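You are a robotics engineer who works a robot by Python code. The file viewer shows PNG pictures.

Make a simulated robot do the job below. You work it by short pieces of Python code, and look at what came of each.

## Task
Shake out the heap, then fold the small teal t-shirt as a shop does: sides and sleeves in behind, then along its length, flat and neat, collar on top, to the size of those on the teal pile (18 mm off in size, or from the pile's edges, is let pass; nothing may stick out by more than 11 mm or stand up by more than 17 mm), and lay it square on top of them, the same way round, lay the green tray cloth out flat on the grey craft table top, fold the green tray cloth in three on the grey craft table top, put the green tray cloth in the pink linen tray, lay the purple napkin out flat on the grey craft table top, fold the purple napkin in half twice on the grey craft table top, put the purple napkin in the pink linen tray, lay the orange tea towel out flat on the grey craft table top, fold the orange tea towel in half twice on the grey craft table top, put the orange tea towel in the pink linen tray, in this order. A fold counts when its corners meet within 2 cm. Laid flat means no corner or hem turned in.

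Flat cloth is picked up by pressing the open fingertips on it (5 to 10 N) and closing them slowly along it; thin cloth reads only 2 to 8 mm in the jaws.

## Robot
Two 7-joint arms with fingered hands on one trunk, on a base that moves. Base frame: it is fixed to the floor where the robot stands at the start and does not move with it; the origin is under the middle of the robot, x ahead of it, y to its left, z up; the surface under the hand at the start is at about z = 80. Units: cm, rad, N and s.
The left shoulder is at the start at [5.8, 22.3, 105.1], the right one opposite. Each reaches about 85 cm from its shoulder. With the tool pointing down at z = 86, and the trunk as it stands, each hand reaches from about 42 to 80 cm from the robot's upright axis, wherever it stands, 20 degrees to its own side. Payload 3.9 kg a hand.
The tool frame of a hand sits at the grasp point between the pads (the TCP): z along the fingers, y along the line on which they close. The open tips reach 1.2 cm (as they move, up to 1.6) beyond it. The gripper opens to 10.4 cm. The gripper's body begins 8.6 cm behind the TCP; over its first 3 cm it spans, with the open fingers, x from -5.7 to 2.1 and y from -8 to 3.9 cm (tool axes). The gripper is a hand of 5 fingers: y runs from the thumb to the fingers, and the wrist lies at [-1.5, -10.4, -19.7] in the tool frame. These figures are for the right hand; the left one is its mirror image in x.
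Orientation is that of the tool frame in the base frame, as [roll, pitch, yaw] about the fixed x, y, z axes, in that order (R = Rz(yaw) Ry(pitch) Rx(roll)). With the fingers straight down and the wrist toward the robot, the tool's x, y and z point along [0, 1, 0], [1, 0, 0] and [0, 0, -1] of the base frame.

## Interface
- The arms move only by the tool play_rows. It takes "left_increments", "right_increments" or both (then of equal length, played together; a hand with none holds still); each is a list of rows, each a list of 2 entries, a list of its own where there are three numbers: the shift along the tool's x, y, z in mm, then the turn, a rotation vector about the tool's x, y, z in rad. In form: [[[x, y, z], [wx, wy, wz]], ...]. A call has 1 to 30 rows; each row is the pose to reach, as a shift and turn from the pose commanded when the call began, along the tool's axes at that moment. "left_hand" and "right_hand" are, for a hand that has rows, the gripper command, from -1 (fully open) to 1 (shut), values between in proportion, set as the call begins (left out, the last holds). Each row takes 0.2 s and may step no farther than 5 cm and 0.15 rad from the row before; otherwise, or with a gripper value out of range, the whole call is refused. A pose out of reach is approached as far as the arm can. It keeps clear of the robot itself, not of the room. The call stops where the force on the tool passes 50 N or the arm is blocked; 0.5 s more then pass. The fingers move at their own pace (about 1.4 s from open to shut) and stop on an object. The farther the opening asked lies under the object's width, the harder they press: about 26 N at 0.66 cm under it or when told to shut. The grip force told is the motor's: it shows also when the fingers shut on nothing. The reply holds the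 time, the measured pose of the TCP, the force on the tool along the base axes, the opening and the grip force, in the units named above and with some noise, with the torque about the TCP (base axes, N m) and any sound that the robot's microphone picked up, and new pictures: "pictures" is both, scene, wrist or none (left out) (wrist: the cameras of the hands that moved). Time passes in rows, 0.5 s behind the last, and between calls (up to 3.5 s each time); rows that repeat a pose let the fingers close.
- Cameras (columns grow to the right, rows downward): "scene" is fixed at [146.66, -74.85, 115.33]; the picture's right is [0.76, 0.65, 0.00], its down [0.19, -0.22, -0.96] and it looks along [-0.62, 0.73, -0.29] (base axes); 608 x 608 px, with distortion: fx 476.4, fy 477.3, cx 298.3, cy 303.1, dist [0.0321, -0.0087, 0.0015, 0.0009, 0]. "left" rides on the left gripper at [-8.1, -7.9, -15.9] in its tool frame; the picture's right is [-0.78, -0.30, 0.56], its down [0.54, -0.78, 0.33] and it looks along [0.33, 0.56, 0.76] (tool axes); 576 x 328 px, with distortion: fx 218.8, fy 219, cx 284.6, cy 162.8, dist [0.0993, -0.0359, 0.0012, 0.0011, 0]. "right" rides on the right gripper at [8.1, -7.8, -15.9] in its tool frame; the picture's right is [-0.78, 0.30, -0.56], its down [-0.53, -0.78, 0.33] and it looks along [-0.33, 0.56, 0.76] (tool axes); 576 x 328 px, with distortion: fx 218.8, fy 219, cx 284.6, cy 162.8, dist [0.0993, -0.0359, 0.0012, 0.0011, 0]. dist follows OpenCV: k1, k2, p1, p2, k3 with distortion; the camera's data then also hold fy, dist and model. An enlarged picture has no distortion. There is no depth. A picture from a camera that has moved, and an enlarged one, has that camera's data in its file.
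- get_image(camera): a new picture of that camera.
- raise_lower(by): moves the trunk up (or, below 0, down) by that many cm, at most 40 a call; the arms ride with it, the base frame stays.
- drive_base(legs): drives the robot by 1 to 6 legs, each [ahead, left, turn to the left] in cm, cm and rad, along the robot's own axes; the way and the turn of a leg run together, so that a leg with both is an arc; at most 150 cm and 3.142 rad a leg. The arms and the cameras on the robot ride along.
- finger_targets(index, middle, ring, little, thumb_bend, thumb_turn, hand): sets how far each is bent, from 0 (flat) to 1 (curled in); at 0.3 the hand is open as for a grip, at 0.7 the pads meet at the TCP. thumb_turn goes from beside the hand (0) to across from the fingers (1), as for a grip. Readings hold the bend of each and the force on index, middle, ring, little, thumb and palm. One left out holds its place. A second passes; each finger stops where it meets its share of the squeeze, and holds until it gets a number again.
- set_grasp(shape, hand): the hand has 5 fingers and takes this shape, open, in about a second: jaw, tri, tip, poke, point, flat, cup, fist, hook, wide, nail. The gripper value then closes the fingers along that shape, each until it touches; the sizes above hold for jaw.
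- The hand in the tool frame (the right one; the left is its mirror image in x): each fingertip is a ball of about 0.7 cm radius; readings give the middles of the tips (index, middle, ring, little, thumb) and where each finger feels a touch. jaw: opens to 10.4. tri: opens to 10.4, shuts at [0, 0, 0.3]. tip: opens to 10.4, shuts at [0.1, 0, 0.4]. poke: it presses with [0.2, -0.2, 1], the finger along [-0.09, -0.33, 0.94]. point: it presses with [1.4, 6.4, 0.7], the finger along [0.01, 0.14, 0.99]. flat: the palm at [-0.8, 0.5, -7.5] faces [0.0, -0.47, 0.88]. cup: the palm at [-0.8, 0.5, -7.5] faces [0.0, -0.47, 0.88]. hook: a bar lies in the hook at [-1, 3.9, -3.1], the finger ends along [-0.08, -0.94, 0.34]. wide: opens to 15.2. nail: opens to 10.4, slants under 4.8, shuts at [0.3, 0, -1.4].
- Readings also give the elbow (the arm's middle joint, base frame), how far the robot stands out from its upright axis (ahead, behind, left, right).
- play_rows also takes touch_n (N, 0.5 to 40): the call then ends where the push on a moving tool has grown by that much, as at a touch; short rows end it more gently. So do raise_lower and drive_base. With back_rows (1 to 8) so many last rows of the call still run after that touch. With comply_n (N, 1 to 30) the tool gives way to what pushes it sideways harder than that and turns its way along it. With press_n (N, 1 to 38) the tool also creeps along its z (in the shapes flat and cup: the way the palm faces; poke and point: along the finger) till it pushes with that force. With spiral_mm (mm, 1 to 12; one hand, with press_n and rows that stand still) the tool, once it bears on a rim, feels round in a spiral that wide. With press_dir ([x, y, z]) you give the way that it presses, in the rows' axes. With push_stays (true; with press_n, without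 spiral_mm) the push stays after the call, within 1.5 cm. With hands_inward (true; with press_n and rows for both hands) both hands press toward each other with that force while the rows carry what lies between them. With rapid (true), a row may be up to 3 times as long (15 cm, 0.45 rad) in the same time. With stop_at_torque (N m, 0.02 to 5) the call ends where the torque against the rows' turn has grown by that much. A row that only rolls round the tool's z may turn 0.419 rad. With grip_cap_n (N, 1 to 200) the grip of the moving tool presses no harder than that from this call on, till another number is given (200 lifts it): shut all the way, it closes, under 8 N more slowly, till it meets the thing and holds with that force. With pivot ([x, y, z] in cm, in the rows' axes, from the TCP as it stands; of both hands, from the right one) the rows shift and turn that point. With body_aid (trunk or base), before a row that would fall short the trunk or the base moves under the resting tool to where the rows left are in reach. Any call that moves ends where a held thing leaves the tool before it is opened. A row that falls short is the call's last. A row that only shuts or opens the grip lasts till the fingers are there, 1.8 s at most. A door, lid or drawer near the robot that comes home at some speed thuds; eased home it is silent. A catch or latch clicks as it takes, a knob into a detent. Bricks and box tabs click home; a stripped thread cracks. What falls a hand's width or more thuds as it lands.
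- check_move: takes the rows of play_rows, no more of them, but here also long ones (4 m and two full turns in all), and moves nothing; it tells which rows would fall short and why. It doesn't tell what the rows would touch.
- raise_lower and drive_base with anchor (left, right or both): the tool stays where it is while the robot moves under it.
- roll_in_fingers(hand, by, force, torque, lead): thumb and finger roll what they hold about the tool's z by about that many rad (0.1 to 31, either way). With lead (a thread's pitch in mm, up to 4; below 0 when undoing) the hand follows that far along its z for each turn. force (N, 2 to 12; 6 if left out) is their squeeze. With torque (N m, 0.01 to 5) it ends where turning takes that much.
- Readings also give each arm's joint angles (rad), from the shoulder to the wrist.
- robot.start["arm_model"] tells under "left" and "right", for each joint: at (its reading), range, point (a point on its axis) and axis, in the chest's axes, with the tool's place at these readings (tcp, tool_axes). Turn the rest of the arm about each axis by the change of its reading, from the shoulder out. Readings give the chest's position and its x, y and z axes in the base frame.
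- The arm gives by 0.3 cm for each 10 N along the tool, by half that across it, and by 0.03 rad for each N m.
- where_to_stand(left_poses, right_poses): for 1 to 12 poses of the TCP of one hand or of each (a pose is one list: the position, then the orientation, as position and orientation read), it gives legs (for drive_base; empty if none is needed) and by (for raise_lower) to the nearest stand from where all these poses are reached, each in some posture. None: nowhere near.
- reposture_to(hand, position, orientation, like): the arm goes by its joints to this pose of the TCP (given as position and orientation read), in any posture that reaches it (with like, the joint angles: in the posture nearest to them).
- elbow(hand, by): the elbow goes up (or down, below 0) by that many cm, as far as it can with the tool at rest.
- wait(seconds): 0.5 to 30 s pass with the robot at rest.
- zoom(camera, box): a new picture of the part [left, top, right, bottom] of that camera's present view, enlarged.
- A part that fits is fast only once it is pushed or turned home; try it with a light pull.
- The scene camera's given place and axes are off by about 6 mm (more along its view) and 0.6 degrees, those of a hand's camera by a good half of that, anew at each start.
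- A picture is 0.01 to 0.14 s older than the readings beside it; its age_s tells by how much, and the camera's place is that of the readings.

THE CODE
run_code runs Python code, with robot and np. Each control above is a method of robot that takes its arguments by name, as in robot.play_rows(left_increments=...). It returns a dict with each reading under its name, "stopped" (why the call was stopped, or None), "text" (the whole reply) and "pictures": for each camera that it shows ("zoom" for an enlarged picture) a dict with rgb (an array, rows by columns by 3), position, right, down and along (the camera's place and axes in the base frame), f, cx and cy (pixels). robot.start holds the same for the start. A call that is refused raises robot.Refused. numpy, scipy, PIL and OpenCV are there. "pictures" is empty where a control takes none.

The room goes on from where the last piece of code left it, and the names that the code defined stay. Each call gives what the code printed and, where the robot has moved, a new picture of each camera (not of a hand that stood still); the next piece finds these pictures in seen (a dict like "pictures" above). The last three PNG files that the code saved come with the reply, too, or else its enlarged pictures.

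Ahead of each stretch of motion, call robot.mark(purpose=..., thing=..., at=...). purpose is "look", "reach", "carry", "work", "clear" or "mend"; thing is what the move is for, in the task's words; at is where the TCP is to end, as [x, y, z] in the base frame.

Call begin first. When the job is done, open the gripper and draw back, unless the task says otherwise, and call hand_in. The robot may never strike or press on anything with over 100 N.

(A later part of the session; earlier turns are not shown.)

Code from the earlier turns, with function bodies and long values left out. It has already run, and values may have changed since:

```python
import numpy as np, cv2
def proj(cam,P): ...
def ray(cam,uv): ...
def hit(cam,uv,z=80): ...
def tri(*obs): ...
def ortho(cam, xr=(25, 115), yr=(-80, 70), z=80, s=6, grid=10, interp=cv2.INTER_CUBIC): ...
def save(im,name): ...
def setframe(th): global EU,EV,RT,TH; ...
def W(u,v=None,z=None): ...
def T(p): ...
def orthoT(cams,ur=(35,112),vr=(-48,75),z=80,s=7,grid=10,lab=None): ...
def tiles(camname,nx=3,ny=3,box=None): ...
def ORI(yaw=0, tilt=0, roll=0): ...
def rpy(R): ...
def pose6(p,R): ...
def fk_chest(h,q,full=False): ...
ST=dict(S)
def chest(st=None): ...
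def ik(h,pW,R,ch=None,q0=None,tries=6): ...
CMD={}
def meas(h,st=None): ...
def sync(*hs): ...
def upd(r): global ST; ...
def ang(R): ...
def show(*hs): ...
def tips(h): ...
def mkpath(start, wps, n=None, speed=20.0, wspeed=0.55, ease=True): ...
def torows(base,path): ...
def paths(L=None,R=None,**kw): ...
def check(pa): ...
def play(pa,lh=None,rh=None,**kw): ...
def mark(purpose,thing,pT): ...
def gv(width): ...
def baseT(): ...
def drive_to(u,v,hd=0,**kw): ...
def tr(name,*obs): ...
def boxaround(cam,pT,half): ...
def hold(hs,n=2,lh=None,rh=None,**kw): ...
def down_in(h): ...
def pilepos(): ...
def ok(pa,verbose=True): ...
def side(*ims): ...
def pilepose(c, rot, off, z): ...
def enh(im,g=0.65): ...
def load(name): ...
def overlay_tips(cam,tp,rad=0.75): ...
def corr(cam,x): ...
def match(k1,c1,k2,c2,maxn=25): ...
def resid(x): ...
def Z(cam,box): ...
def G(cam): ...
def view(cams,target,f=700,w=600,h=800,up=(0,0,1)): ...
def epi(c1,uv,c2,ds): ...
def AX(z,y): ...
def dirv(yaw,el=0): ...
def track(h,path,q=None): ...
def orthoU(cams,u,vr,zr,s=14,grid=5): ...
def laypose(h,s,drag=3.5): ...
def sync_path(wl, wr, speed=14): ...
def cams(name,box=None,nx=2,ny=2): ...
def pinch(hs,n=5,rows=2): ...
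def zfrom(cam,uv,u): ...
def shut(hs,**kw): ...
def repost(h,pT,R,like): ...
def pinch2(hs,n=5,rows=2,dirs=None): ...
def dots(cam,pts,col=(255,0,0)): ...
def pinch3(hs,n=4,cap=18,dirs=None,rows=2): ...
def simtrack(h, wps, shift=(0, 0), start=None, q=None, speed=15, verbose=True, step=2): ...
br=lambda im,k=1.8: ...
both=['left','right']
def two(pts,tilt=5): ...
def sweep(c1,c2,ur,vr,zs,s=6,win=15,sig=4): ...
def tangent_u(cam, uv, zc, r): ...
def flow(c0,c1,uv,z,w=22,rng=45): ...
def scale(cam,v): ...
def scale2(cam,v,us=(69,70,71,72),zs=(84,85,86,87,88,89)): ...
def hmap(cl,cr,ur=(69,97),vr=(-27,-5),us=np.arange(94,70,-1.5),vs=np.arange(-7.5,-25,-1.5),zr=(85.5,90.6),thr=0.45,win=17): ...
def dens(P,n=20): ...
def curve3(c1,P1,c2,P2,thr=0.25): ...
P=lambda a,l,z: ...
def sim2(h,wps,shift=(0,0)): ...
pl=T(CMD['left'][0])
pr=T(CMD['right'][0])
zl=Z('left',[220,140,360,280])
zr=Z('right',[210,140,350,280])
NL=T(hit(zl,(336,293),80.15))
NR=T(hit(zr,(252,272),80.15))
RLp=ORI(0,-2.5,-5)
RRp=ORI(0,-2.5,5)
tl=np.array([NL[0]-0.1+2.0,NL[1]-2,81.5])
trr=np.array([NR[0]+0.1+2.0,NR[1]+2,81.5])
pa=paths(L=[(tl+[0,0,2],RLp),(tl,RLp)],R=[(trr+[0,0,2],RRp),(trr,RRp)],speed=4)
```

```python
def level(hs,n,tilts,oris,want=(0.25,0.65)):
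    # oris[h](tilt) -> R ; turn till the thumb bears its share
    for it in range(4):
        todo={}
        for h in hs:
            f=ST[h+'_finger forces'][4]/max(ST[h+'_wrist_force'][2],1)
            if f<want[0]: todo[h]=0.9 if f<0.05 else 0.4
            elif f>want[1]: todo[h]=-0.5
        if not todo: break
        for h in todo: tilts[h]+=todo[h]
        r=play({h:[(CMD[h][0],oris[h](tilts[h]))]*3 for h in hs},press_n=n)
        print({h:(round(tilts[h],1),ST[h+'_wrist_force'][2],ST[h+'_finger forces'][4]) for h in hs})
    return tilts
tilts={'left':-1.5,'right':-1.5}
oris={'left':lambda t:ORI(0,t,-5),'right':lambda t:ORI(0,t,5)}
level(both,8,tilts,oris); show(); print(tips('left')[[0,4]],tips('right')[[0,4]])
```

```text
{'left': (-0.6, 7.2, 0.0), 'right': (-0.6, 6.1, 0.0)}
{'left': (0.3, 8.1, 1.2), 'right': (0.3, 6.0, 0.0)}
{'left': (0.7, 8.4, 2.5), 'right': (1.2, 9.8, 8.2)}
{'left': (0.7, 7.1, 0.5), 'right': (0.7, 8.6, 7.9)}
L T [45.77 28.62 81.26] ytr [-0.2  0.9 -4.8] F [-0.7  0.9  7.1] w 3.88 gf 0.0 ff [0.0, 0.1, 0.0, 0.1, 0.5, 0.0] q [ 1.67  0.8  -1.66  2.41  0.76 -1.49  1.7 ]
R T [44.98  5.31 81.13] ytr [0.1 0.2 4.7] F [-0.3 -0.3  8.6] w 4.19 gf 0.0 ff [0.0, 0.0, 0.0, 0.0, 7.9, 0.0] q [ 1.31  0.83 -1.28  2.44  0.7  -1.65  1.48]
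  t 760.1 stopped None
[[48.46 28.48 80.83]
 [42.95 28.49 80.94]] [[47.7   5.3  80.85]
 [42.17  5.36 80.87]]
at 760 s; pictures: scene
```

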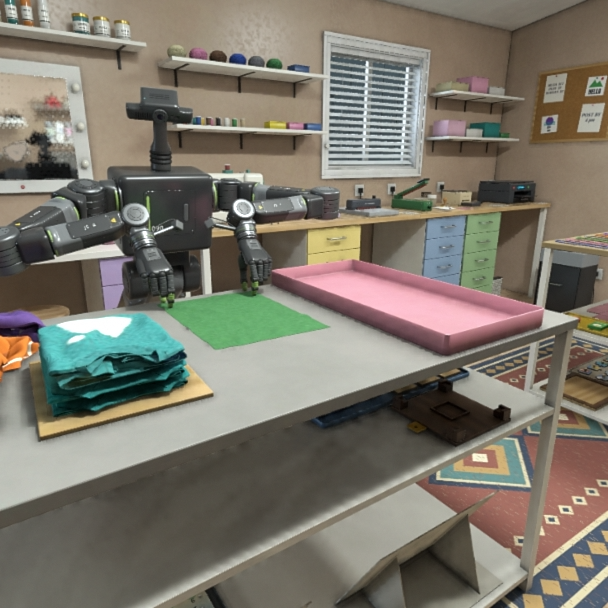

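```python
r=play({'left':[(CMD['left'][0],oris['left'](0.3))]*3,'right':[(CMD['right'][0],oris['right'](-0.7))]*3},press_n=8); show()
r=hold(both,1,lh=1,rh=1,press_n=8,grip_cap_n=18)
for i in range(3):
    if all(ST[h+'_gripper_force']>10 for h in both): break
    hold(both,1)
show()
save(side(Z('left',[220,140,360,280])['rgb'],Z('right',[210,140,350,280])['rgb']),'a.png'); save(Z('scene',[145,260,335,360])['rgb'],'c.png')
```

```text
L T [45.82 28.6  81.2 ] ytr [-0.2  0.5 -5.3] F [ 0.4 -0.1  7.9] w 3.96 gf 0.0 ff [0.1, 0.0, 0.0, 0.1, 0.1, 0.1] q [ 1.67  0.8  -1.66  2.41  0.77 -1.48  1.69]
R T [45.11  5.22 81.04] ytr [-0.4  0.3  5.1] F [1.1 0.6 6.8] w 2.97 gf 1.6 ff [0.1, 0.1, 0.0, 0.1, 0.1, 0.0] q [ 1.31  0.82 -1.28  2.44  0.7  -1.64  1.49]
  t 761.2 stopped None
L T [45.8  28.57 81.12] ytr [-0.2  0.  -5.4] F [ 1.3 -1.8  5.8] w 0.01 gf 18.4 ff [0.0, 0.0, 0.0, 0.0, 0.0, 0.1] q [ 1.67  0.8  -1.66  2.41  0.78 -1.48  1.69]
R T [45.13  5.38 81.  ] ytr [-0.3  0.1  5.4] F [0.1 3.7 9.9] w 1.12 gf 18.2 ff [0.0, 0.0, 0.0, 0.1, 0.0, 0.1] q [ 1.3   0.82 -1.28  2.44  0.7  -1.64  1.49]
  t 764.2 stopped None
at 764 s; pictures: scene, right, left, a.png, c.png
```

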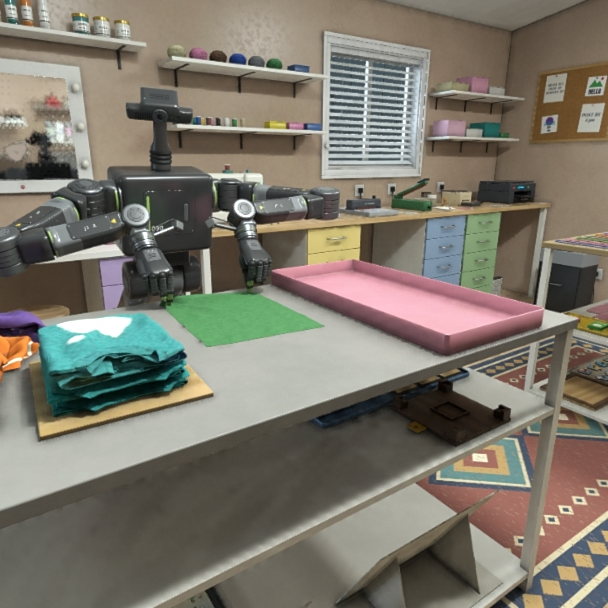

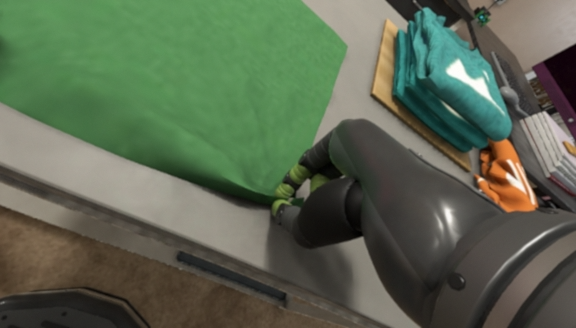

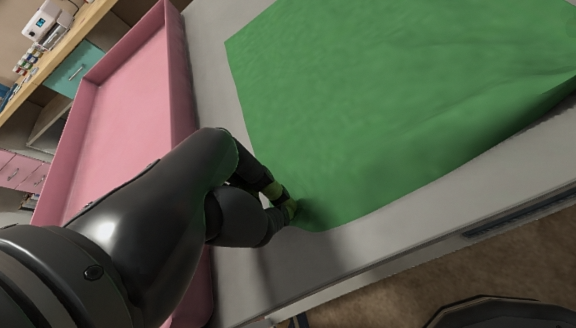

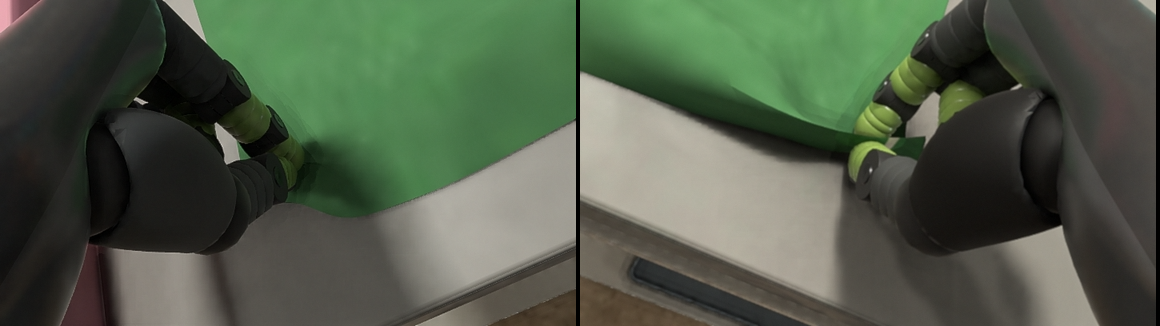

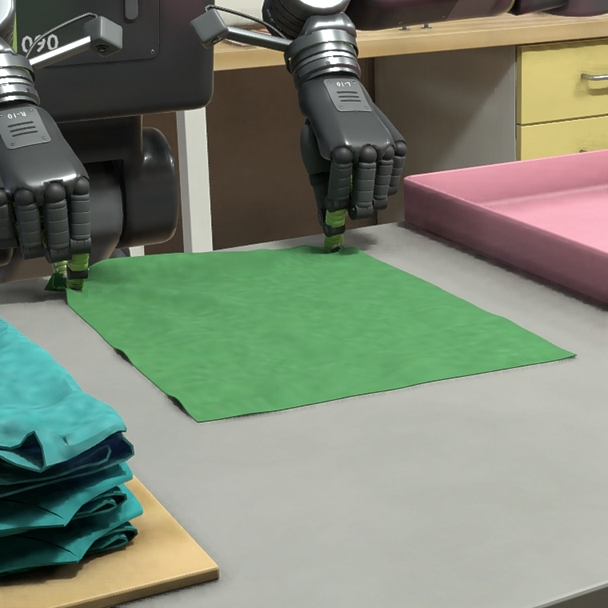

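```python
pl=T(CMD['left'][0]); pr=T(CMD['right'][0])
mark('mend','green tray cloth',[44,28.6,83])
pa=paths(L=[(pl+[0,0,1.2],ORI(0,1,-5)),([44.5,28.6,83.3],ORI(0,1,-5))],R=[(pr+[0,0,0.6],ORI(0,0,5))],speed=4)
r=play(pa); r=hold(['left'],1,lh=gv(4)); show()
zl=Z('left',[200,120,380,300]); zr=Z('right',[210,140,350,280])
save(side(br(zl['rgb'],1.3),zr['rgb']),'a.png')
save(orthoT([G('left')],(38,88),(-5,38),80.2,s=12,grid=5),'b.png')
```

```text
off right [-0.01 -0.06 -0.51] 0.006
L T [44.62 28.5  82.96] ytr [-0.1  0.3 -4.8] F [-0.2 -0.7 -0.4] w 3.99 gf 0.1 ff [0.0, 0.1, 0.1, 0.1, 0.0, 0.0] q [ 1.7   0.8  -1.62  2.46  0.83 -1.54  1.71]
R T [45.11  5.33 81.1 ] ytr [ 0.1 -0.2  5.1] F [0.3 0.8 1.4] w 0.71 gf 18.2 ff [0.1, 0.0, 0.0, 0.1, 0.0, 0.1] q [ 1.31  0.83 -1.27  2.44  0.72 -1.64  1.48]
  t 767.8 stopped None
at 768 s; pictures: scene, right, left, a.png, b.png
```

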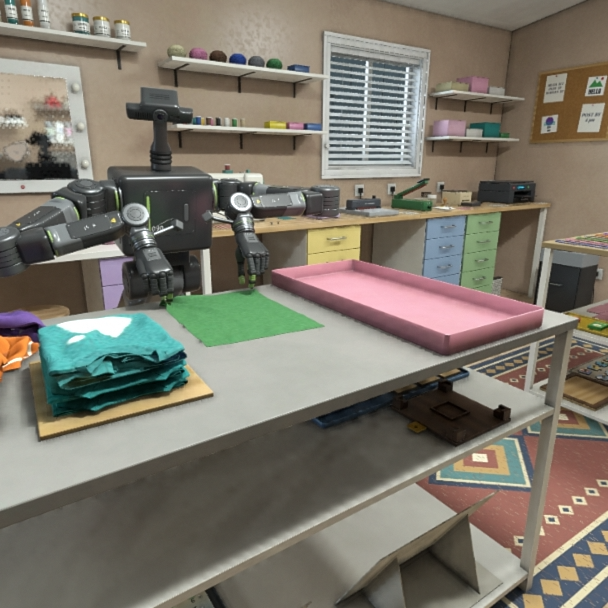

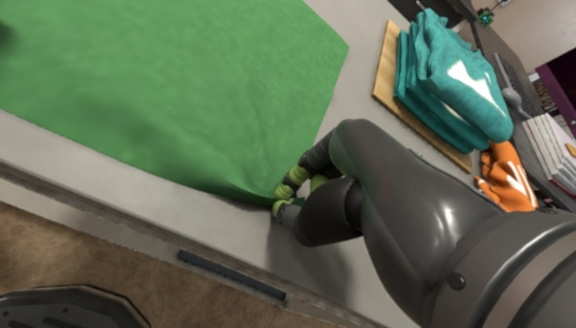

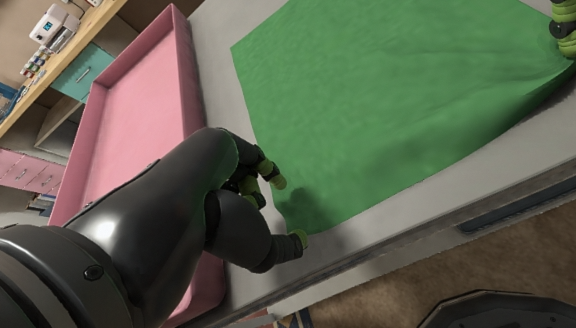

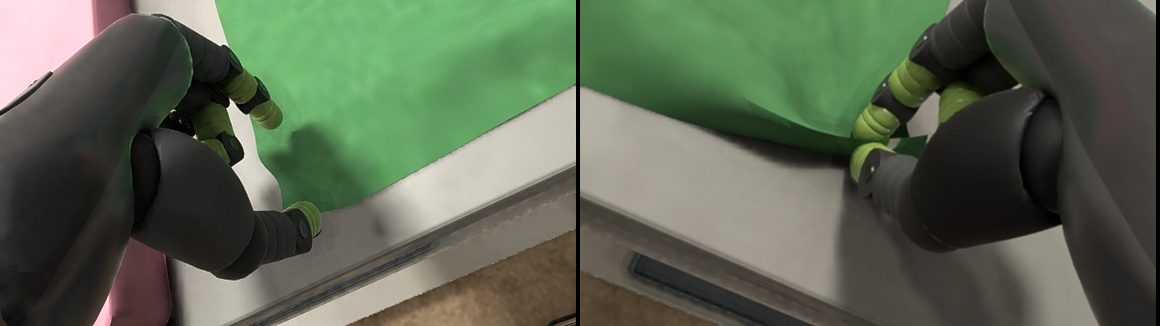

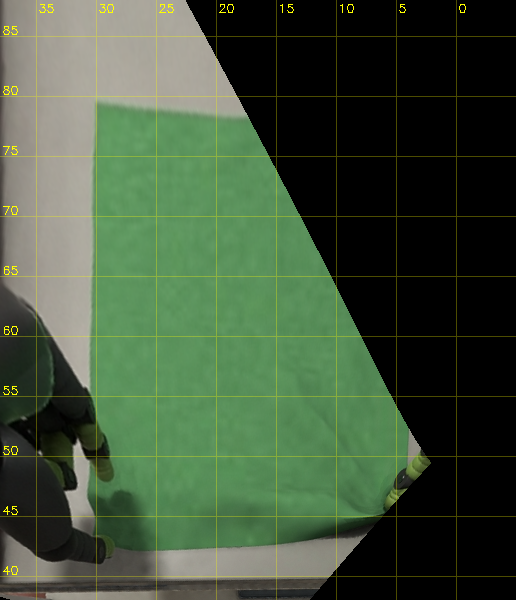

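```python
pa=paths(L=[([43.9,28.4,82.3],ORI(0,1.2,-5)),([43.9,28.4,81.5],ORI(0,1.2,-5))],speed=4)
if ok(pa):
    r=play(pa)
    for i in range(4):
        r=hold(['left'],2,press_n=9)
        if ST['left_wrist_force'][2]>6: break
    show('left'); print(tips('left')[[0,4]], ST['left_wrist_torque'] if 'left_wrist_torque' in ST else [k for k in ST if 'torq' in k])
    save(br(Z('left',[220,140,360,280])['rgb'],1.3),'a.png')
```

```text
OK
L T [43.82 28.19 81.26] ytr [-0.2  0.9 -4.9] F [ 0.1 -0.5  9.8] w 4.03 gf 0.0 ff [0.0, 0.0, 0.0, 0.1, 9.9, 0.1] q [ 1.65  0.78 -1.66  2.48  0.75 -1.55  1.75]
  t 769.3 stopped None
[[46.57 28.14 80.99]
 [41.03 28.2  80.87]] ['left_ft_torque', 'right_ft_torque']
at 769 s; pictures: scene, left, a.png
```

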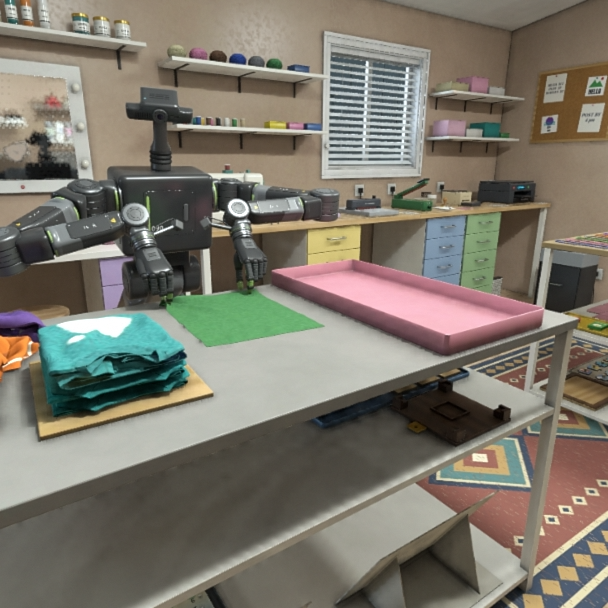

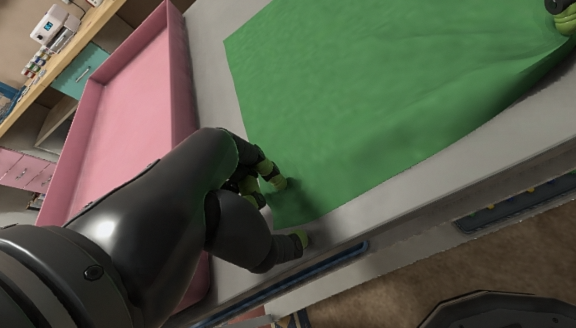

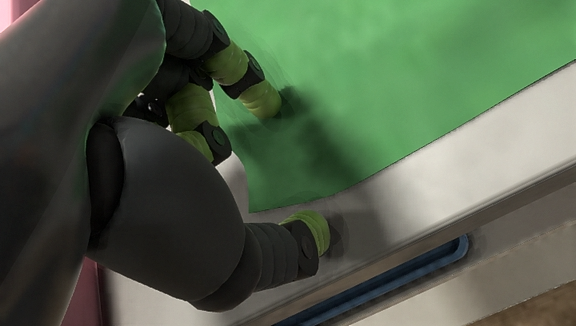

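```python
print(T(np.array(ST['left_ft_torque'])))
r=play({'left':[(CMD['left'][0],ORI(0,0.0,-5))]*3},press_n=9); show('left'); print(T(np.array(ST['left_ft_torque'])),tips('left')[[0,4]])
r=hold(['left'],1,lh=1,press_n=9,grip_cap_n=18)
for i in range(3):
    if ST['left_gripper_force']>10: break
    hold(['left'],1)
show()
save(side(br(Z('left',[220,140,360,280])['rgb'],1.3),Z('right',[210,140,350,280])['rgb']),'a.png')
```

```text
[ 0.05  0.31 -0.02]
L T [43.96 28.13 81.15] ytr [ 0.2  0.3 -5. ] F [-0.3  0.1 10. ] w 3.99 gf 0.1 ff [0.0, 0.0, 0.0, 0.0, 4.5, 0.1] q [ 1.65  0.78 -1.65  2.46  0.76 -1.55  1.75]
  t 770.1 stopped None
[ 0.01  0.02 -0.05] [[46.71 28.11 80.86]
 [41.22 28.19 80.8 ]]
L T [43.87 28.12 81.32] ytr [ 0.2  0.1 -4.9] F [-0.7 -0.   7.4] w 0.02 gf 17.6 ff [0.1, 0.0, 0.0, 0.0, 0.5, 0.0] q [ 1.65  0.78 -1.64  2.46  0.77 -1.55  1.74]
R T [45.1   5.32 81.1 ] ytr [ 0.1 -0.2  5.1] F [ 0.5 -0.   1.7] w 0.71 gf 18.1 ff [0.0, 0.0, 0.0, 0.0, 0.0, 0.0] q [ 1.31  0.82 -1.27  2.44  0.72 -1.64  1.48]
  t 772.4 stopped None
at 773 s; pictures: scene, left, a.png
```

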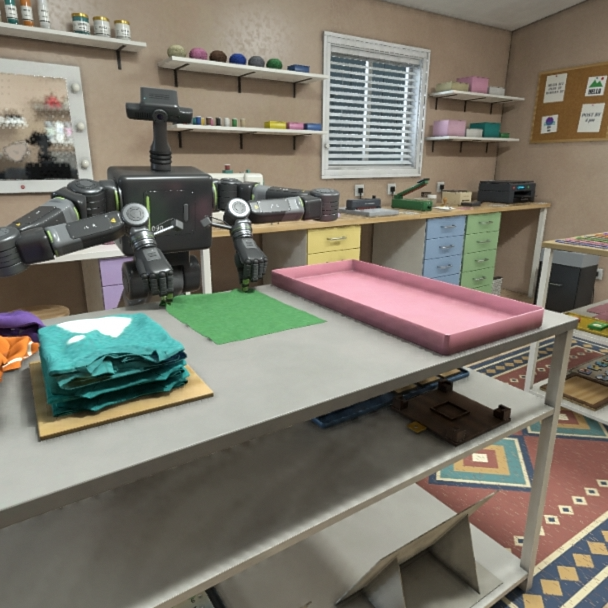

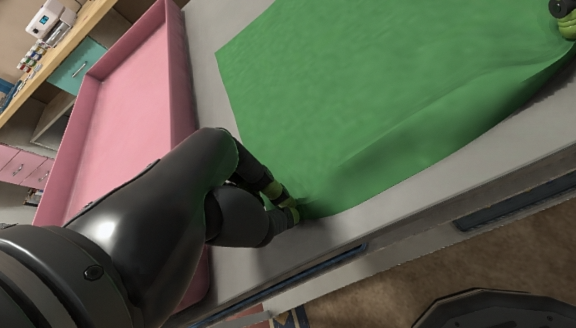

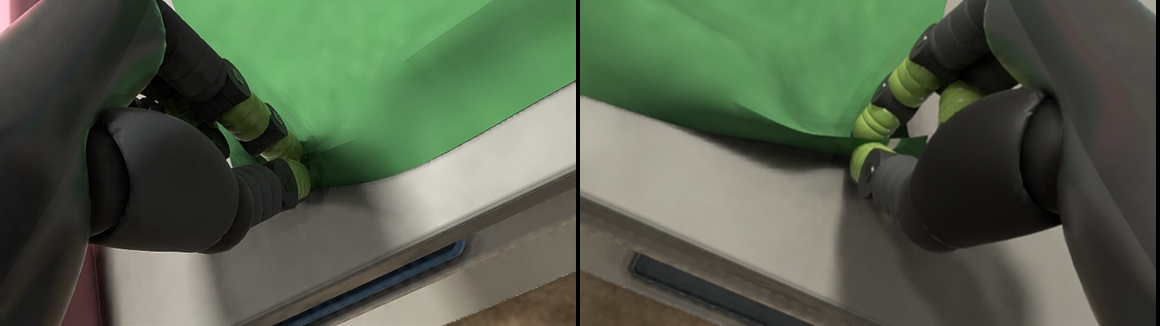

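```python
pl=T(CMD['left'][0]); pr=T(CMD['right'][0])
mark('work','green tray cloth',pl+[2.5,0,4])
pa=paths(L=[(pl+[0.5,0,1.7],ORI(0,-1,-5)),(pl+[2.0,0.2,4.2],ORI(0,-4,-5))],R=[(pr+[0.1,0,1.7],ORI(0,-1,5)),(pr+[0.6,0,4.2],ORI(0,-4,5))],speed=6)
r=play(pa); show()
save(side(br(Z('left',[220,140,360,280])['rgb'],1.3),Z('right',[210,140,350,280])['rgb']),'a.png'); save(Z('scene',[145,260,335,360])['rgb'],'c.png')
save(side(orthoT([G('left')],(38,88),(-5,38),80.2,s=12,grid=5),orthoT([G('right')],(38,88),(-5,38),80.2,s=12,grid=5)),'b.png')
```

```text
off left [-0.38  0.05 -0.61] 0.014
L T [45.78 28.36 85.01] ytr [-0.2 -4.8 -4.9] F [ 0.  -0.7  0. ] w 0.02 gf 18.0 ff [0.1, 0.0, 0.1, 0.1, 0.0, 0.0] q [ 1.74  0.79 -1.53  2.36  1.03 -1.52  1.61]
R T [45.91  5.43 85.34] ytr [-0.1 -3.9  4.9] F [ 0.1  0.2 -0.1] w 0.68 gf 18.2 ff [0.1, 0.0, 0.0, 0.1, 0.1, 0.1] q [ 1.41  0.79 -1.16  2.38  0.94 -1.72  1.44]
  t 774.2 stopped None
at 775 s; pictures: scene, right, left, a.png, c.png, b.png
```

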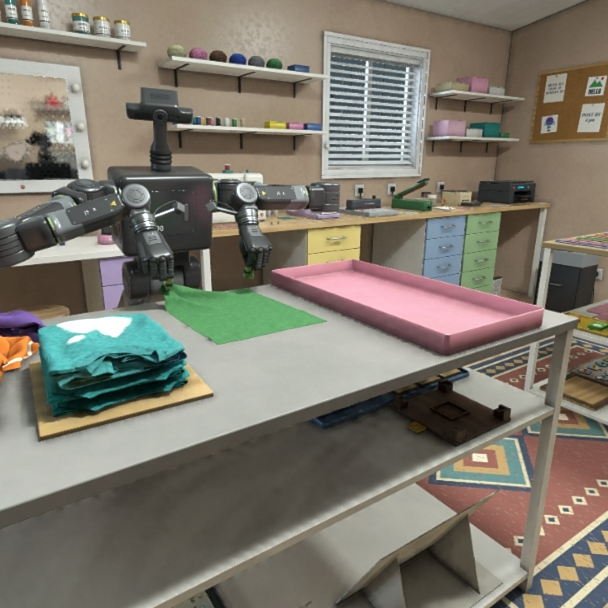

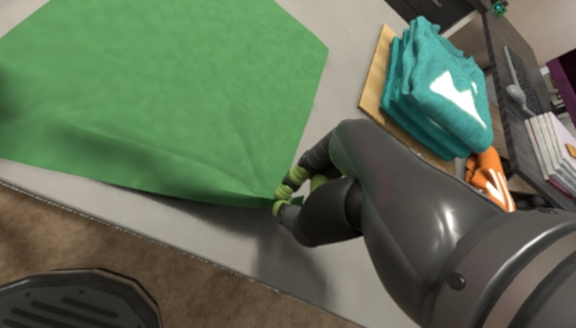

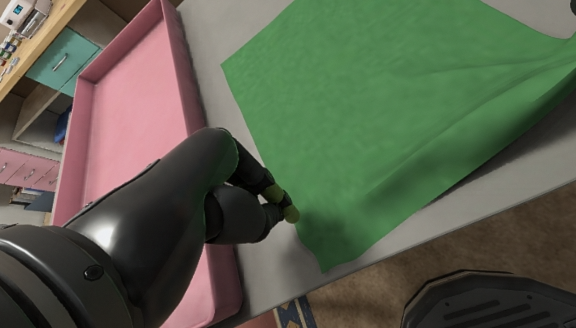

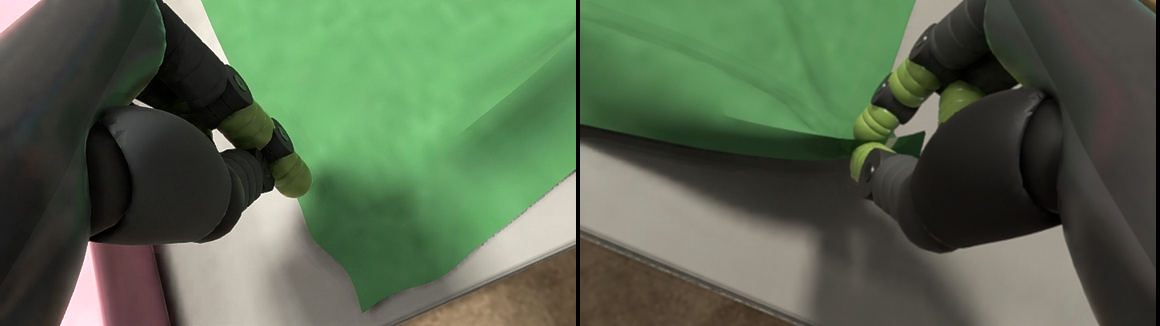

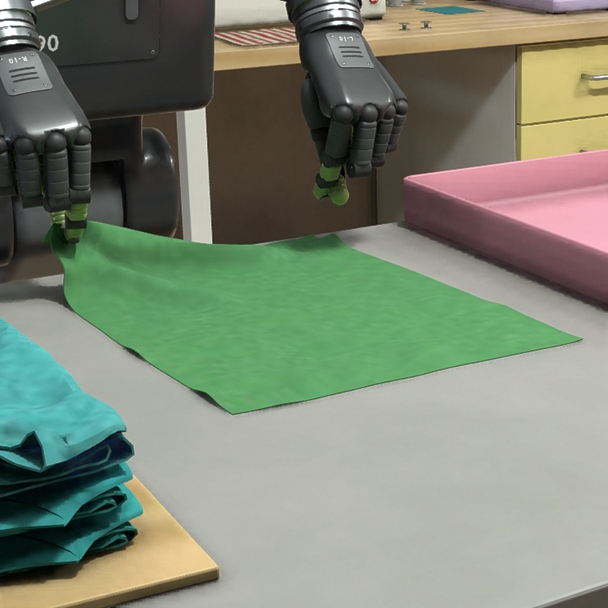

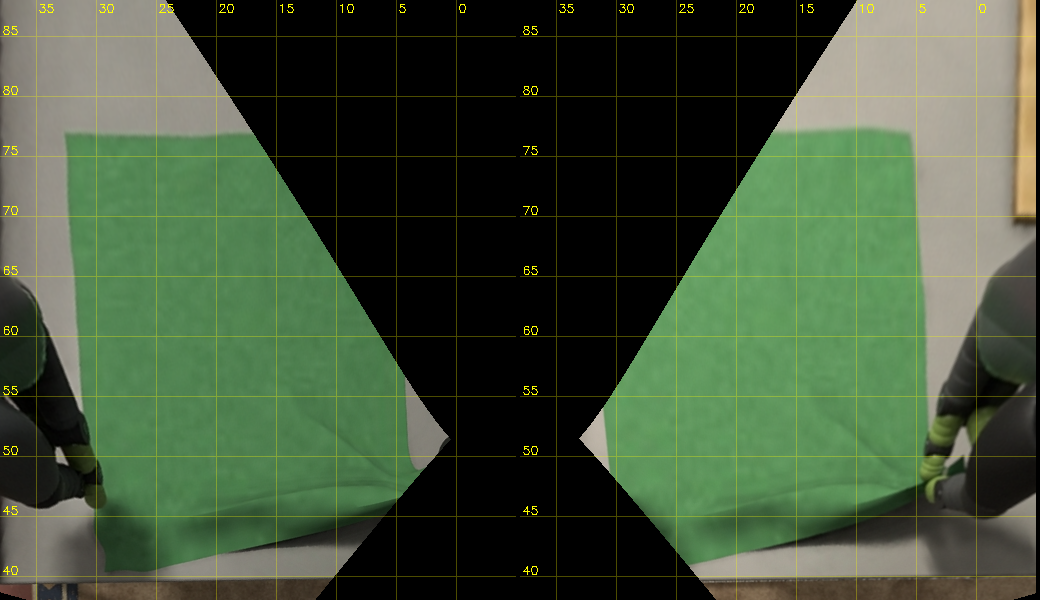

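```python
mark('mend','green tray cloth',[44,23,85])
pa=paths(L=[([44.5,24,85.5],ORI(0,10,-18))],R=[([49,5.6,90],ORI(0,-6,15))],speed=7)
if ok(pa):
    r=play(pa,lh=gv(4)); show()
    cl=[G('left')]+tiles('left',2,1,[250,60,576,328]); cr=[G('right')]+tiles('right',2,1,[0,60,320,300])
    save(side(br(orthoT(cl,(36,66),(-3,36),80.2,s=14,grid=5),1.2),orthoT(cr,(36,66),(-3,36),80.2,s=14,grid=5)),'b.png'); save(Z('scene',[145,240,335,360])['rgb'],'c.png')
```

```text
left hand would fall short: row 5 (row 5: joint 4 at its end (1 is at the shoulder); short by 0.7 cm and 0.052 rad; the last pose is in reach with the trunk moved by 5.0 cm; with body_aid the robot looks for a place from which the rows are in reach)
at 775 s; pictures: scene
```

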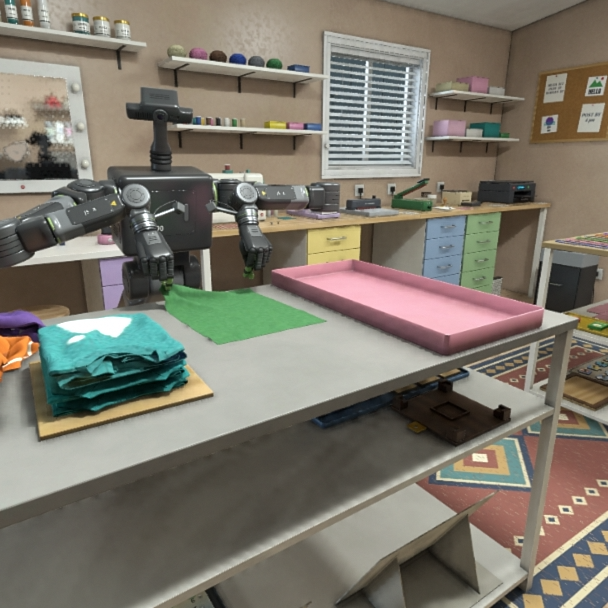

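```python
drive_to(-1.5,17.5,0,anchor='right'); show()
pa=paths(L=[([41,24,85.5],ORI(0,12,-18))],R=[([49,5.6,90],ORI(0,-6,15))],speed=7)
if ok(pa):
    r=play(pa,lh=gv(4)); show()
    cl=[G('left')]+tiles('left',2,1,[250,60,576,328]); cr=[G('right')]+tiles('right',2,1,[0,60,320,300])
    save(side(br(orthoT(cl,(36,66),(-3,36),80.2,s=14,grid=5),1.2),orthoT(cr,(36,66),(-3,36),80.2,s=14,grid=5)),'b.png'); save(Z('scene',[145,240,335,360])['rgb'],'c.png')
```

```text
base [-1.73 17.39  0.06] None
L T [39.73 28.58 85.08] ytr [ 0.2 -4.6 -4.9] F [-0.3 -0.7 -0.6] w 0.02 gf 18.0 ff [0.0, 0.1, 0.0, 0.0, 0.1, 0.0] q [ 1.74  0.79 -1.53  2.36  1.03 -1.52  1.61]
R T [45.59  5.37 85.35] ytr [-0.1 -4.2  4.8] F [-0.6  0.6  0.6] w 0.68 gf 18.2 ff [0.0, 0.0, 0.0, 0.0, 0.0, 0.0] q [ 1.43  0.76 -1.18  2.17  0.94 -1.62  1.3 ]
  t 777.2 stopped None
OK
L T [40.99 23.91 85.47] ytr [  0.3  11.9 -17.9] F [-0.4 -0.3  0.1] w 4.04 gf 0.0 ff [0.1, 0.0, 0.1, 0.0, 0.0, 0.0] q [ 1.59  0.78 -1.56  2.48  0.53 -1.44  1.83]
R T [49.12  5.55 89.95] ytr [-0.  -5.8 14.9] F [-0.4 -0.2  0.3] w 0.67 gf 18.3 ff [0.0, 0.0, 0.0, 0.0, 0.1, 0.1] q [ 1.46  0.78 -1.04  2.03  1.1  -1.52  1.22]
  t 779.4 stopped None
at 781 s; pictures: scene, right, left, b.png, c.png
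```

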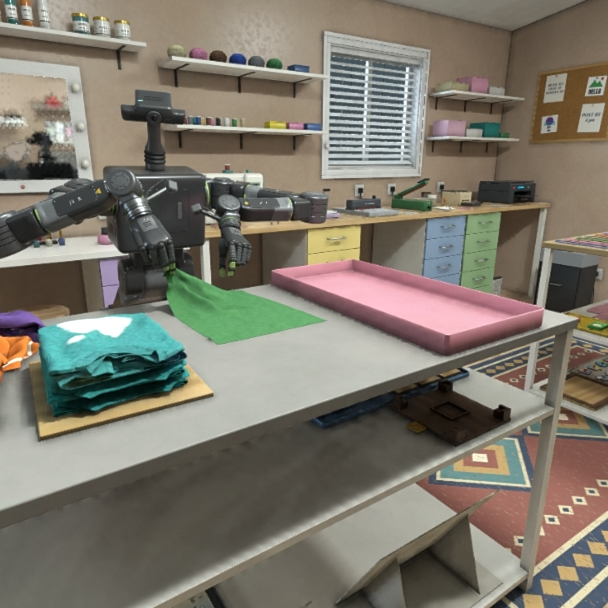

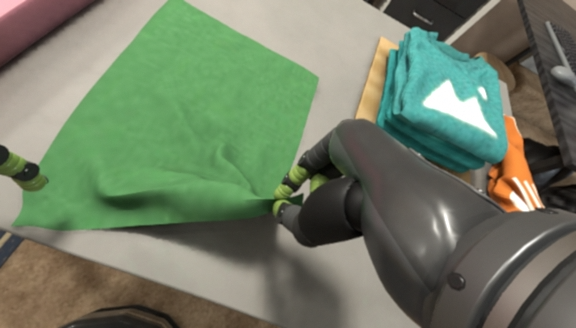

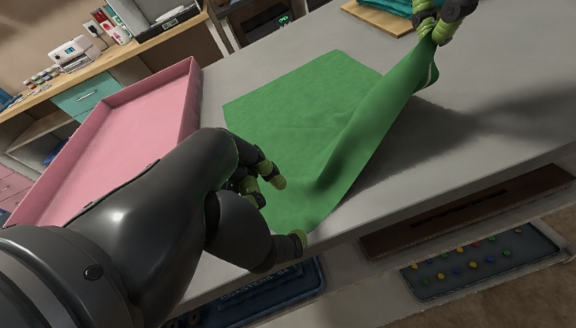

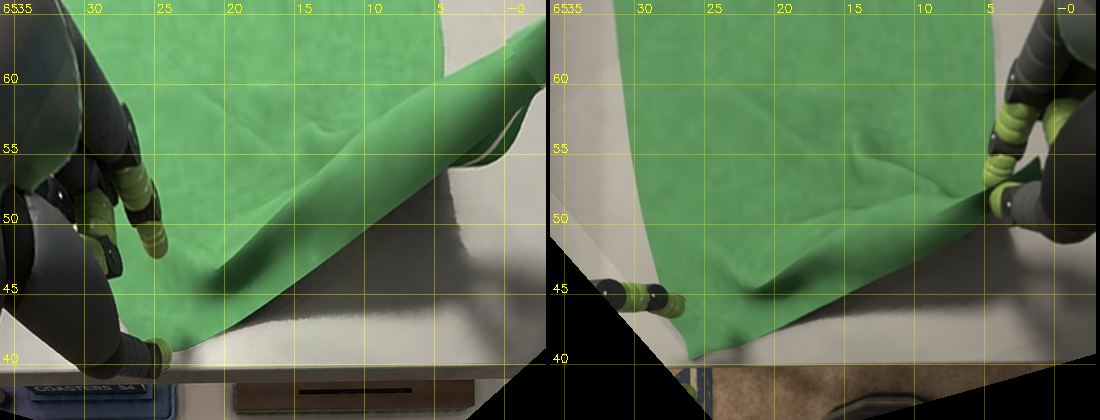

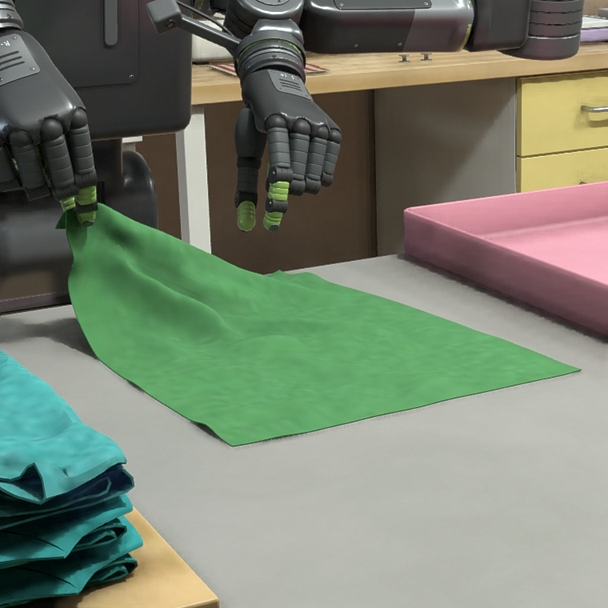

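```python
zl=Z('left',[280,90,440,250]); zr=Z('right',[0,150,200,260])
save(br(zl['rgb'],1.5),'a.png'); save(zr['rgb'],'b.png')
curve3(G('left'),[(322,224),(335,208),(350,185),(365,162),(380,140),(410,97)],G('right'),[(14,226),(35,227),(60,229),(100,227),(150,224),(200,221),(250,216),(270,212)],thr=0.5)
print(tips('left'))
```

```text
(322, 224) [[41.9, 21.9, 78.9]]
(335, 208) [[42.7, 19.9, 79.5]]
(350, 185) [[43.6, 17.5, 81.1]]
(365, 162) [[44.5, 15.2, 82.7]]
(380, 140) [[45.1, 13.2, 84.2]]
(410, 97) [[46.9, 9.2, 86.2]]
[[43.74 23.85 85.61]
 [39.61 26.19 89.5 ]
 [39.36 27.94 89.76]
 [39.2  29.19 90.01]
 [38.34 23.85 84.62]]
at 781 s; pictures: a.png, b.png
```

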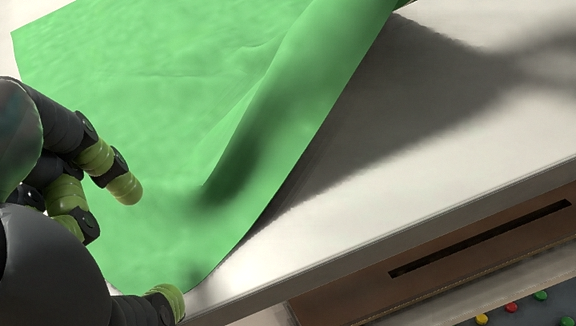

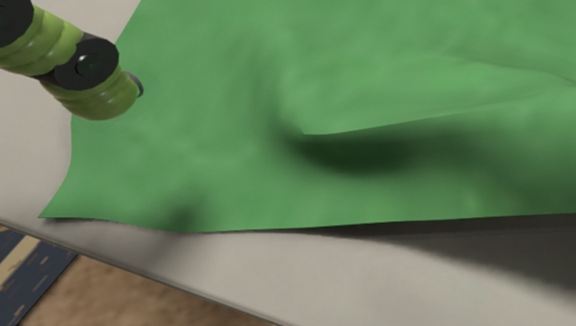

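```python
Rt=ORI(22,22,-20); yT=T(Rt[:,1]); zT=T(Rt[:,2])
fromthumb=lambda p,w=5,R=Rt: np.array(p,float)+(w/2+0.72)*T(R[:,1])-0.28*T(R[:,2])
wps=[(fromthumb([40.0,16.5,84.5]),ORI(18,20,-20)),(fromthumb([41.8,14.6,81.5]),Rt),(fromthumb([45.1,15.9,81.15]),Rt)]
pa=paths(L=wps,speed=7)
if ok(pa):
    mark('mend','green tray cloth',wps[-1][0]); r=play(pa,lh=gv(5)); show(); print(tips('left')[[0,4]])
    save(side(br(Z('left',[220,130,380,290])['rgb'],1.5),Z('right',[40,130,240,290])['rgb']),'a.png')
```

```text
OK
L T [47.72 16.92 82.6 ] ytr [ 22.   21.9 -20. ] F [-0.5  0.6 -0.1] w 4.87 gf 0.0 ff [0.1, 0.1, 0.1, 0.0, 0.0, 0.0] q [ 1.52  0.31 -1.69  2.13  0.25 -1.84  2.14]
R T [49.12  5.51 89.93] ytr [ 0.  -6.  14.9] F [ 0.4  0.1 -0.1] w 0.68 gf 17.9 ff [0.0, 0.1, 0.1, 0.1, 0.0, 0.0] q [ 1.46  0.78 -1.04  2.03  1.1  -1.52  1.22]
  t 783.7 stopped None
[[50.64 18.   83.41]
 [44.96 15.8  81.12]]
at 784 s; pictures: scene, left, a.png
```

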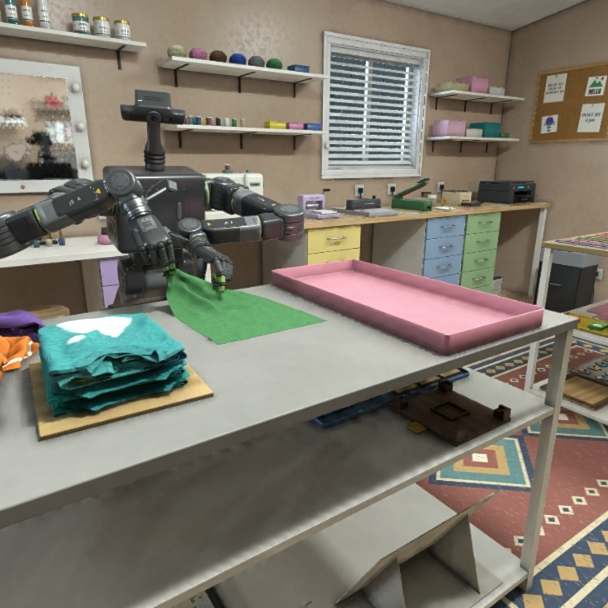

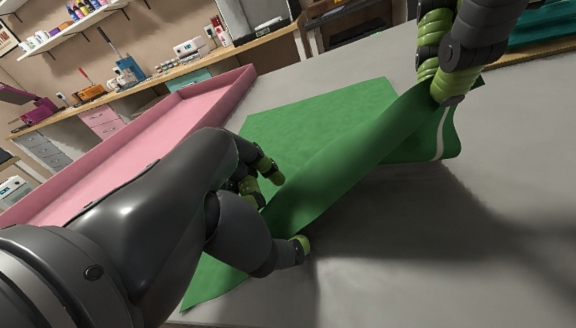

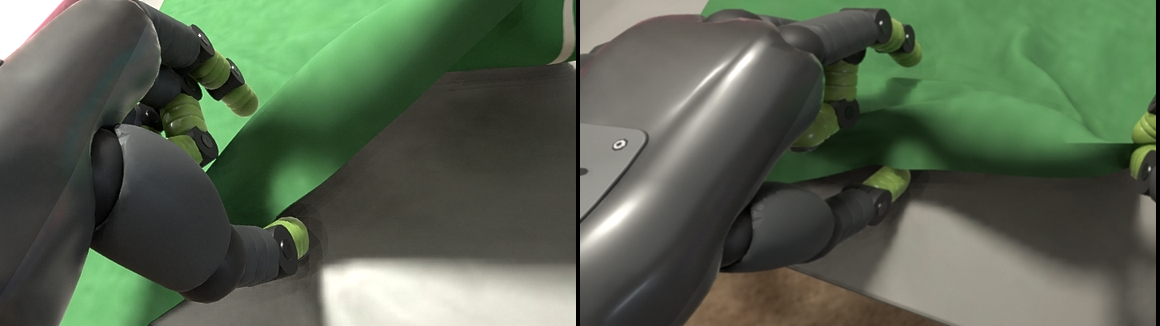

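```python
pa=paths(R=[([48.8,5.3,92],ORI(0,-6,15)),([47.0,5.2,93],ORI(0,-6,15))],speed=4)
if ok(pa):
    r=play(pa); show()
    save(side(br(Z('left',[220,130,380,290])['rgb'],1.5),Z('right',[40,130,240,290])['rgb']),'a.png')
    cl=[G('left')]; save(br(orthoT(cl,(36,66),(-3,36),80.2,s=14,grid=5),1.2),'b.png')
```

```text
OK
L T [47.7  16.9  82.61] ytr [ 22.   21.9 -20. ] F [0.1 0.4 0.3] w 4.87 gf 0.1 ff [0.1, 0.1, 0.1, 0.0, 0.0, 0.0] q [ 1.52  0.31 -1.69  2.13  0.25 -1.84  2.14]
R T [47.26  5.12 92.87] ytr [ 0.  -6.  14.9] F [-0.2  0.4 -0.6] w 0.68 gf 17.6 ff [0.2, 0.0, 0.0, 0.1, 0.1, 0.1] q [ 1.5   0.8  -1.    2.09  1.18 -1.59  1.25]
  t 785.9 stopped None
at 786 s; pictures: scene, right, a.png, b.png
```

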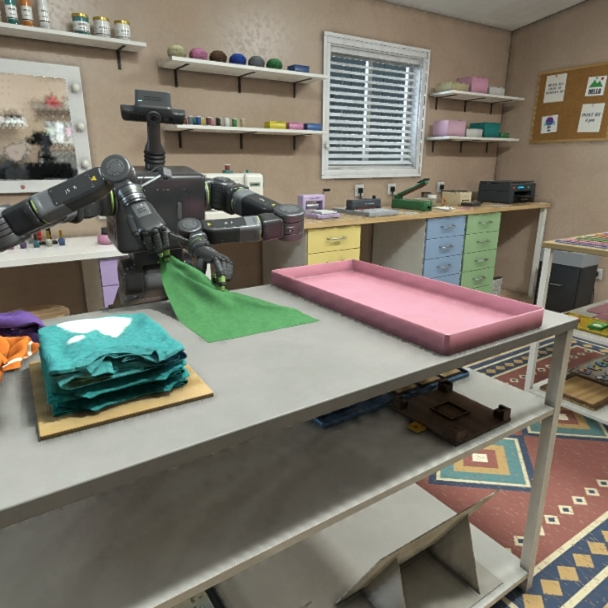

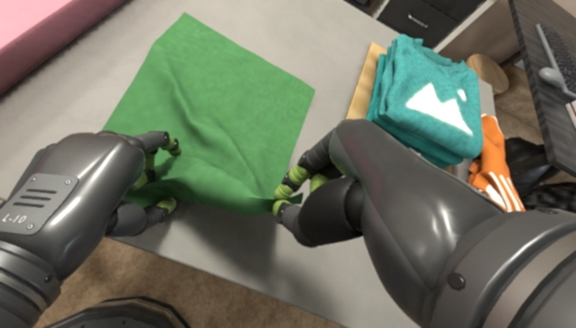

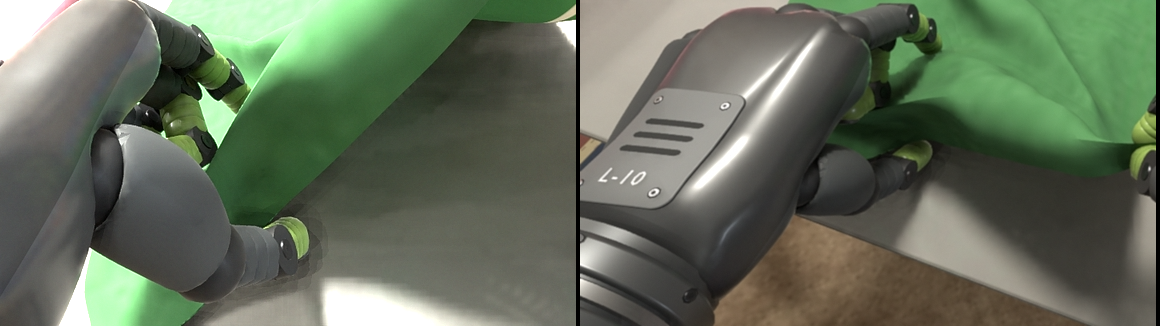

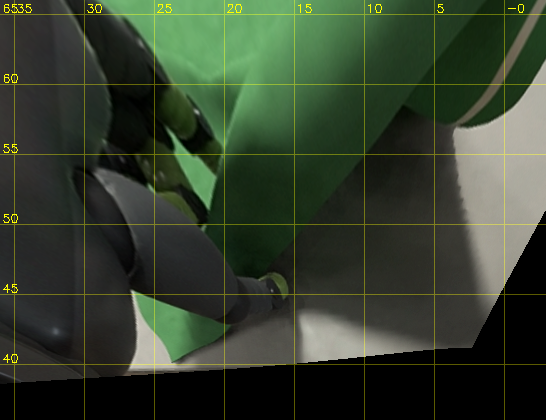

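```python
Rt=ORI(18,36,-22)
wps=[(fromthumb([45.0,13.9,81.2],5,ORI(20,30,-21)),ORI(20,30,-21)),(fromthumb([47.2,14.4,81.2],5,Rt),Rt)]
pa=paths(L=wps,speed=4)
if ok(pa):
    r=play(pa,touch_n=5); show(); print(tips('left')[[0,4]])
    save(side(br(Z('left',[220,130,380,290])['rgb'],1.5),Z('right',[80,130,280,290])['rgb']),'a.png')
```

```text
OK
L T [49.55 15.33 83.31] ytr [ 18.1  35.7 -22.1] F [-0.4  0.8  0.3] w 4.87 gf 0.1 ff [0.0, 0.0, 0.0, 0.1, 0.0, 0.0] q [ 1.56  0.26 -1.86  2.08 -0.01 -1.81  2.17]
R T [47.25  5.11 92.84] ytr [ 0.  -6.  14.9] F [-0.1  0.6 -0.3] w 0.68 gf 17.9 ff [0.0, 0.0, 0.0, 0.0, 0.1, 0.1] q [ 1.5   0.8  -1.    2.09  1.17 -1.59  1.25]
  t 788.4 stopped None
[[52.27 16.11 84.84]
 [47.13 14.53 81.16]]
at 788 s; pictures: scene, left, a.png
```

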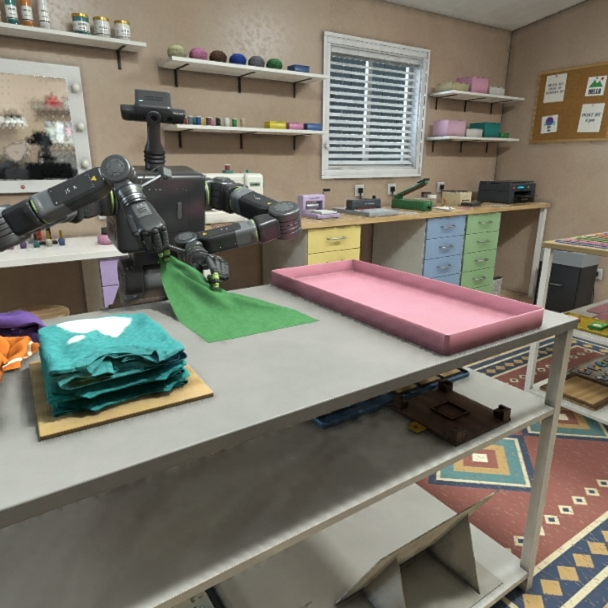

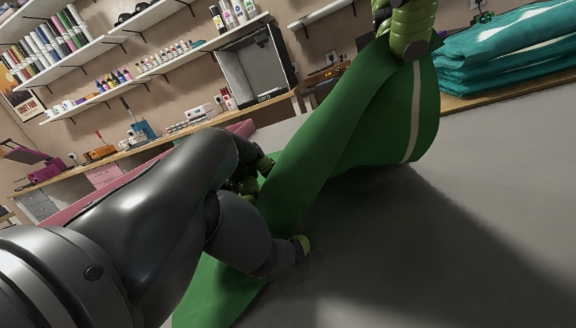

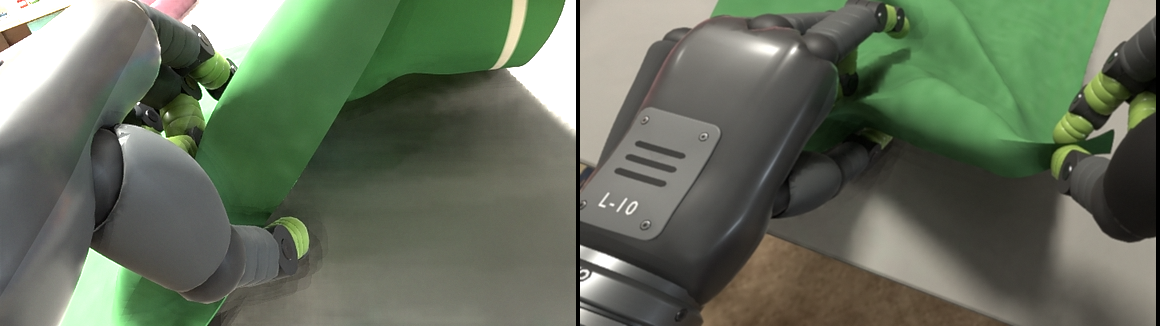

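```python
Rt=ORI(20,40,-18)
wps=[(fromthumb([46.2,17.2,81.25],5,ORI(19,38,-20)),ORI(19,38,-20)),(fromthumb([44.6,20.4,81.25],5,Rt),Rt)]
pa=paths(L=wps,speed=4)
if ok(pa):
    r=play(pa); show(); print(tips('left')[[0,4]])
    save(side(br(Z('left',[160,130,380,328])['rgb'],1.5),Z('right',[20,110,280,290])['rgb']),'a.png'); save(Z('scene',[170,250,290,330])['rgb'],'c.png')
```

```text
OK
L T [46.9  21.14 83.67] ytr [ 19.9  39.9 -18. ] F [1.4 0.1 0.9] w 4.87 gf 0.0 ff [0.0, 0.0, 0.0, 0.0, 0.1, 0.0] q [ 1.58  0.34 -1.94  2.24 -0.07 -1.99  2.16]
R T [47.24  5.13 92.86] ytr [ 0.  -6.  14.9] F [0.2 0.2 0.5] w 0.68 gf 18.1 ff [0.0, 0.0, 0.1, 0.0, 0.1, 0.1] q [ 1.51  0.8  -1.    2.09  1.18 -1.59  1.25]
  t 790.8 stopped None
[[49.47 22.   85.4 ]
 [44.66 20.33 81.34]]
at 791 s; pictures: scene, left, a.png, c.png
```

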